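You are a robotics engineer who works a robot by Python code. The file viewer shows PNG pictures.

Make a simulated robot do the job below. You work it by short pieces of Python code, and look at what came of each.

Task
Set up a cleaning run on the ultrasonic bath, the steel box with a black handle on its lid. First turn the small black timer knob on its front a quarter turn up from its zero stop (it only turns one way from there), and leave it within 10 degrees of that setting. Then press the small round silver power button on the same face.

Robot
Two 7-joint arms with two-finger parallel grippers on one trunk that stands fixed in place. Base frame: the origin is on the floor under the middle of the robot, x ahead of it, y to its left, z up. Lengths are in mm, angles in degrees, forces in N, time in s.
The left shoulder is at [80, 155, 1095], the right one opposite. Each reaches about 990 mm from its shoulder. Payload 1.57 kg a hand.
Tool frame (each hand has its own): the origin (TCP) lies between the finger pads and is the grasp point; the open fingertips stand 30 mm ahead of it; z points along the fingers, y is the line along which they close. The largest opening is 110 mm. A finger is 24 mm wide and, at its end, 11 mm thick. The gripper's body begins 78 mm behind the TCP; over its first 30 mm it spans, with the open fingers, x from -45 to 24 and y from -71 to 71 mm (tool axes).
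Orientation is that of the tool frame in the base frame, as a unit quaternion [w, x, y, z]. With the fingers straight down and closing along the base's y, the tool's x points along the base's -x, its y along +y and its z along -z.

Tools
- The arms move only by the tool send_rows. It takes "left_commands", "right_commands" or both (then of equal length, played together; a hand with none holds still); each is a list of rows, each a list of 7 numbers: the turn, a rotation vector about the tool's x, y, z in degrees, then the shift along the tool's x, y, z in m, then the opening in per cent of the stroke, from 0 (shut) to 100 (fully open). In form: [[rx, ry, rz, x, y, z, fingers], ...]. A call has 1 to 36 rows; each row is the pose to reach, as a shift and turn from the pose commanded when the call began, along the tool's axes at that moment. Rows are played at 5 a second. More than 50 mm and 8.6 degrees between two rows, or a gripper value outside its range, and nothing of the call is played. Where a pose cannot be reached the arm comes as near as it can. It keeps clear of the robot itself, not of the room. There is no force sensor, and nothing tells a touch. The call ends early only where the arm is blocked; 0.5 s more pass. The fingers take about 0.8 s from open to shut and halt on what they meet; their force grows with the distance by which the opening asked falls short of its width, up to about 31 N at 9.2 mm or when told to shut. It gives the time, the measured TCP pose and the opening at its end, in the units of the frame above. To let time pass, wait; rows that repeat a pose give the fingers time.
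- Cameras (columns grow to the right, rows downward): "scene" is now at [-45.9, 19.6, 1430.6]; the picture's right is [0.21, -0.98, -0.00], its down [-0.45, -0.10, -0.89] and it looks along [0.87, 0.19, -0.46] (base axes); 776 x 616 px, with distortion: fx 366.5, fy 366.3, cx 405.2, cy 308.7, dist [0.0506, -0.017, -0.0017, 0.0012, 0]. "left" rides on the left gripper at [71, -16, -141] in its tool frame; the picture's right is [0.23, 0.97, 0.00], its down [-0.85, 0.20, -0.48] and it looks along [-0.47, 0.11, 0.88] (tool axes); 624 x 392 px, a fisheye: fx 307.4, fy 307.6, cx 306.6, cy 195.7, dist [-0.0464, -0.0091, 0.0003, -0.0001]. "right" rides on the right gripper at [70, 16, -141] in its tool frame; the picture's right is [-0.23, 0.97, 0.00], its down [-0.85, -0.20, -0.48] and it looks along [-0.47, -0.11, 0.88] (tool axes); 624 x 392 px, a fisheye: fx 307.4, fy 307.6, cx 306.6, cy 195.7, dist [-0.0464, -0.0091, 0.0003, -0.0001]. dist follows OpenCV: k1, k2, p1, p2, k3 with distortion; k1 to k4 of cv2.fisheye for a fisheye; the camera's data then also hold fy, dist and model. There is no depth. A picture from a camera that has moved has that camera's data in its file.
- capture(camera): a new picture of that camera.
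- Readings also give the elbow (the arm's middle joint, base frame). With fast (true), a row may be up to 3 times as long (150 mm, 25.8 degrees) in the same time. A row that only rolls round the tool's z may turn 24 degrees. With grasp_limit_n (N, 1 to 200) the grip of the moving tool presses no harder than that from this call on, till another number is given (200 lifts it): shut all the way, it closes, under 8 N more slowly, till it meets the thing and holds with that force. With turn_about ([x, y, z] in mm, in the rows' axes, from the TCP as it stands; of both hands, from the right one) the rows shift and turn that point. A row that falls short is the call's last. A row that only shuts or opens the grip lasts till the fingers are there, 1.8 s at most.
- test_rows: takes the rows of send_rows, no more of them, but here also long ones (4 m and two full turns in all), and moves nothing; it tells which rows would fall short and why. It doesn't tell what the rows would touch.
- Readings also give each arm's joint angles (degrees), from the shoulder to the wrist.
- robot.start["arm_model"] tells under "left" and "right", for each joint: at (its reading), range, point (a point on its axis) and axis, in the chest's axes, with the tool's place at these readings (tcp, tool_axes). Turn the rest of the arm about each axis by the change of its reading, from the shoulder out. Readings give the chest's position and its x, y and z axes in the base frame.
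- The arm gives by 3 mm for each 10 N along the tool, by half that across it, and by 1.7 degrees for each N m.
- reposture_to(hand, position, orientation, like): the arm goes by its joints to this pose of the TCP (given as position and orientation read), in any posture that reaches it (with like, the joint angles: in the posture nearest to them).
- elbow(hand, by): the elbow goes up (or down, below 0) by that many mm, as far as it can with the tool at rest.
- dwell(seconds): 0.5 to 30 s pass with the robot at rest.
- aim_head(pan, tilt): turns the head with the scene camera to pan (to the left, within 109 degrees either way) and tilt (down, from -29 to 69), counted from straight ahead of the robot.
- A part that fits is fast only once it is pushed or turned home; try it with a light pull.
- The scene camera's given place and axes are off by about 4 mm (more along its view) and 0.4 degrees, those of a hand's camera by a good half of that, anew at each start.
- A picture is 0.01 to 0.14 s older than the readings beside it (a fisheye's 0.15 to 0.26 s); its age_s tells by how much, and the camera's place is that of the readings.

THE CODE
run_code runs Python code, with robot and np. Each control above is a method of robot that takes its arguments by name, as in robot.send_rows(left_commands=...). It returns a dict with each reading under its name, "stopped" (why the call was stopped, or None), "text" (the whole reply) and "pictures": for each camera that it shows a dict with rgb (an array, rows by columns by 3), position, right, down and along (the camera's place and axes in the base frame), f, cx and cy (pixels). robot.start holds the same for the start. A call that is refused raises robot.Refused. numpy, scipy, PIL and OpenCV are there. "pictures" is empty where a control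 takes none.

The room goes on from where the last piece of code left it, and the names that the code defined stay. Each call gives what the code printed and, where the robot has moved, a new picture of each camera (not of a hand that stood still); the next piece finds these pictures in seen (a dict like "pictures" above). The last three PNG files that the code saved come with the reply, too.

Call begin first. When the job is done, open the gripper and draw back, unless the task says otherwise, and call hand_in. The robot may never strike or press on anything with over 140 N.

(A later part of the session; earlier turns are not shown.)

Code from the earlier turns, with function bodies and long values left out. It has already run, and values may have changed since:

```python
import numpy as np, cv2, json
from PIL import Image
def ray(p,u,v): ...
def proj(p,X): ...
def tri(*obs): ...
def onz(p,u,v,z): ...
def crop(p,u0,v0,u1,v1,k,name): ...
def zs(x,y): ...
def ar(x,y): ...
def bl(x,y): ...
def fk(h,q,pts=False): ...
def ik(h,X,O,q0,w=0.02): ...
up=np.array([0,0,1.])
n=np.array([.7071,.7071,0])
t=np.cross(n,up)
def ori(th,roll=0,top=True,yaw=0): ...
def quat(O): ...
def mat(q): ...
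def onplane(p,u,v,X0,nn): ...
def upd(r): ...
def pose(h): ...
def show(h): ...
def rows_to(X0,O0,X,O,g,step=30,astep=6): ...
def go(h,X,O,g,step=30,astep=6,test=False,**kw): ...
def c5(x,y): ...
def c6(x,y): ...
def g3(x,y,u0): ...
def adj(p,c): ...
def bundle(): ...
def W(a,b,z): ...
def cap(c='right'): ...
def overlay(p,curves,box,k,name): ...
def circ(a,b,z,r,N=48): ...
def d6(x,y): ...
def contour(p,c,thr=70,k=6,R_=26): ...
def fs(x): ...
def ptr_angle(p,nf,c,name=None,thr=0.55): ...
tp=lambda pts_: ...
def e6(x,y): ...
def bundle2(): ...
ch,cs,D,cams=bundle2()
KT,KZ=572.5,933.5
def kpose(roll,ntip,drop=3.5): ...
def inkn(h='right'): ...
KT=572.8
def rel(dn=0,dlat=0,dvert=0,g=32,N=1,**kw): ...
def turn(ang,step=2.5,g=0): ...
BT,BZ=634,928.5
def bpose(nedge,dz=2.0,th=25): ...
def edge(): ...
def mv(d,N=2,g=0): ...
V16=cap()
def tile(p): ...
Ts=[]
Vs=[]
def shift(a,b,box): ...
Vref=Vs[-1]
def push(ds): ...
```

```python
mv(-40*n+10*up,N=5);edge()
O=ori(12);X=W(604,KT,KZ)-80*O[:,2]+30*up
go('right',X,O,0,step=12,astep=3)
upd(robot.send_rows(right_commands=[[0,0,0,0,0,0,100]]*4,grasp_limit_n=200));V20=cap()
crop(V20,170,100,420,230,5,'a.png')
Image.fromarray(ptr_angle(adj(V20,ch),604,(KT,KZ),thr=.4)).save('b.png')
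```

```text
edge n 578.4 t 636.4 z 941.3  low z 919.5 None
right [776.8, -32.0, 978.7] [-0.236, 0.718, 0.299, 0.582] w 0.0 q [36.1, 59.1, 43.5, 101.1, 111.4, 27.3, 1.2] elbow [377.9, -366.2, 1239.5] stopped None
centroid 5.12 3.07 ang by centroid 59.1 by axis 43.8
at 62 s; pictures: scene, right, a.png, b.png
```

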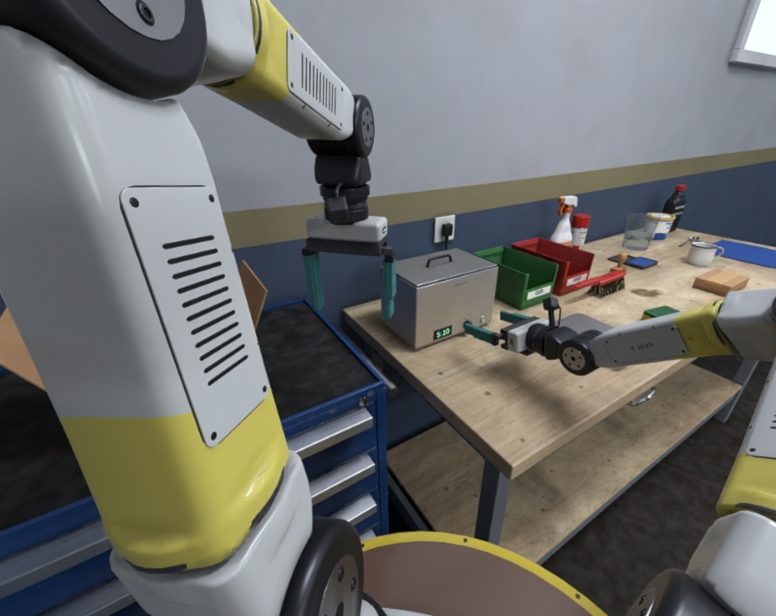

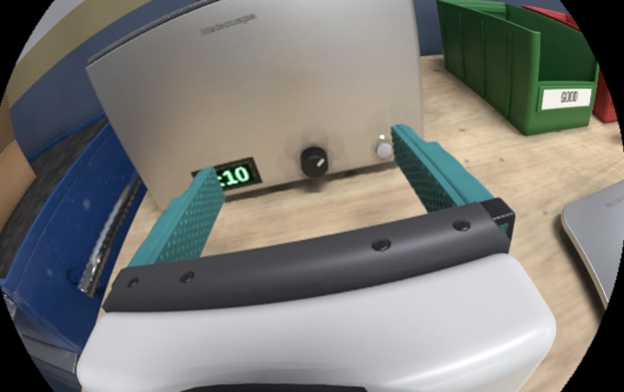

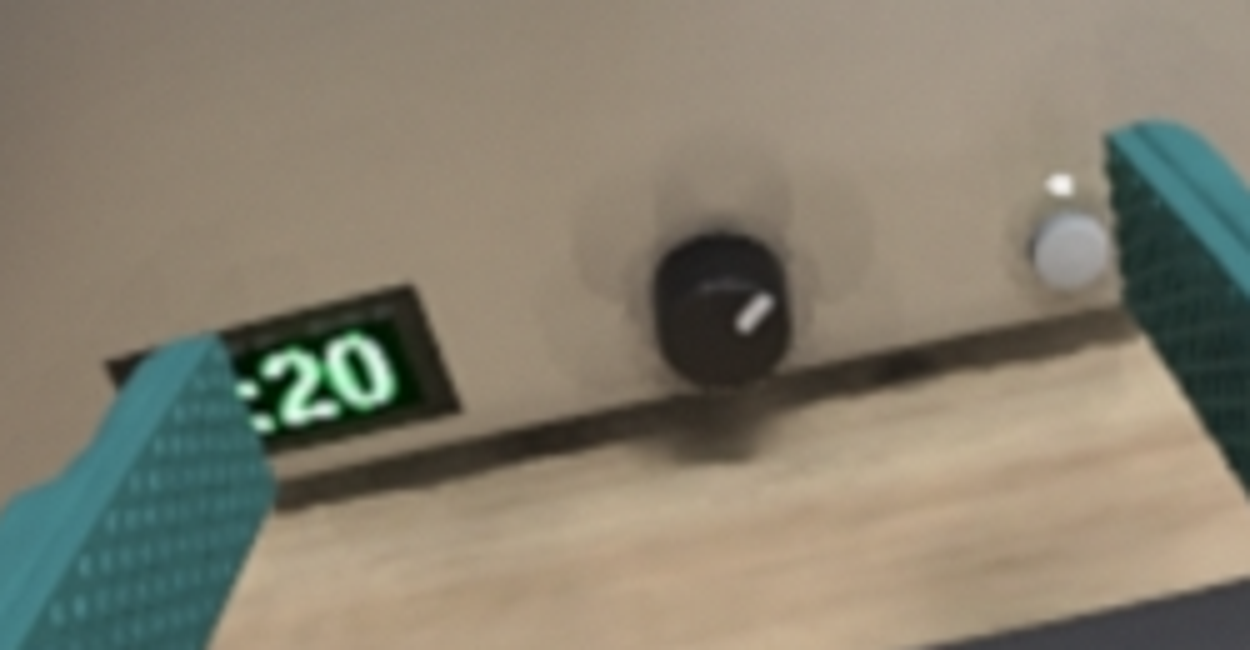

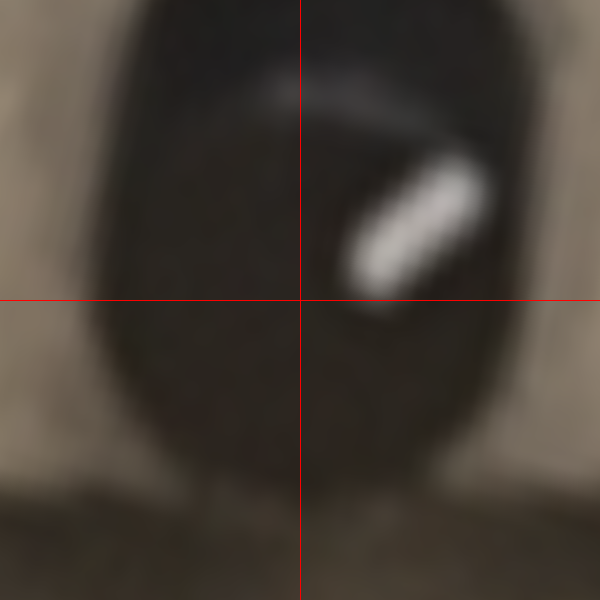

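```python
X,O=pose('right')
r=go('right',X-90*n+70*up,O,100,step=40)
V21=robot.capture(camera='right')['pictures']['right']
u,v=proj(adj(V21,ch),W(604,KT,KZ))[0].astype(int)
crop(V21,u-110,v-50,u+70,v+50,6,'a.png')
```

```text
right [713.8, -95.7, 1046.9] [-0.237, 0.72, 0.299, 0.58] w 109.9 q [49.4, 46.7, 49.3, 113.0, 102.9, 28.2, 11.9] elbow [298.7, -405.9, 1308.5] stopped None
at 65 s; pictures: scene, right, a.png
```

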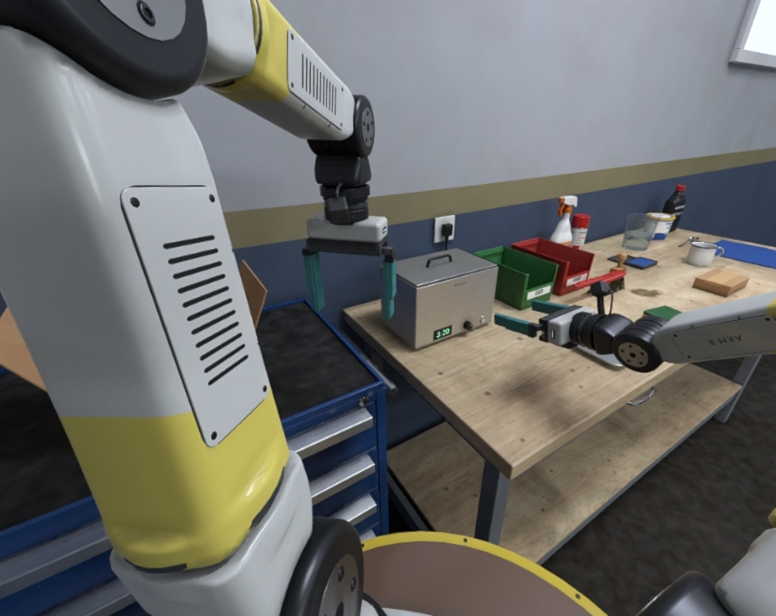

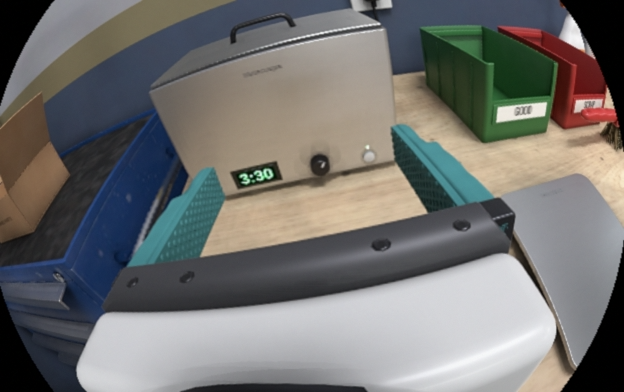

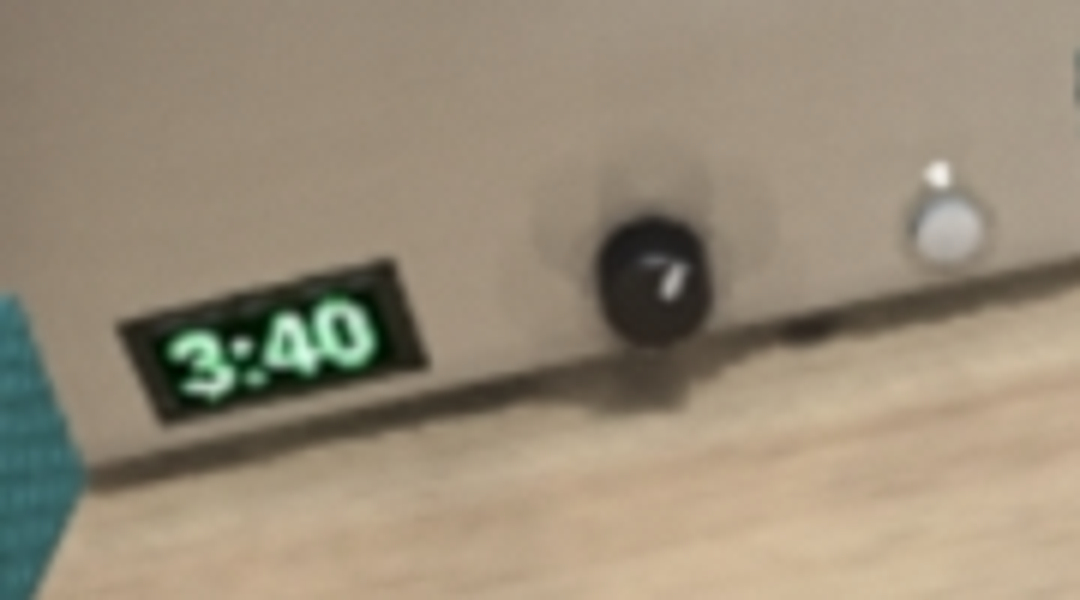

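Request:
hand_in()

```text
Handed in.
```

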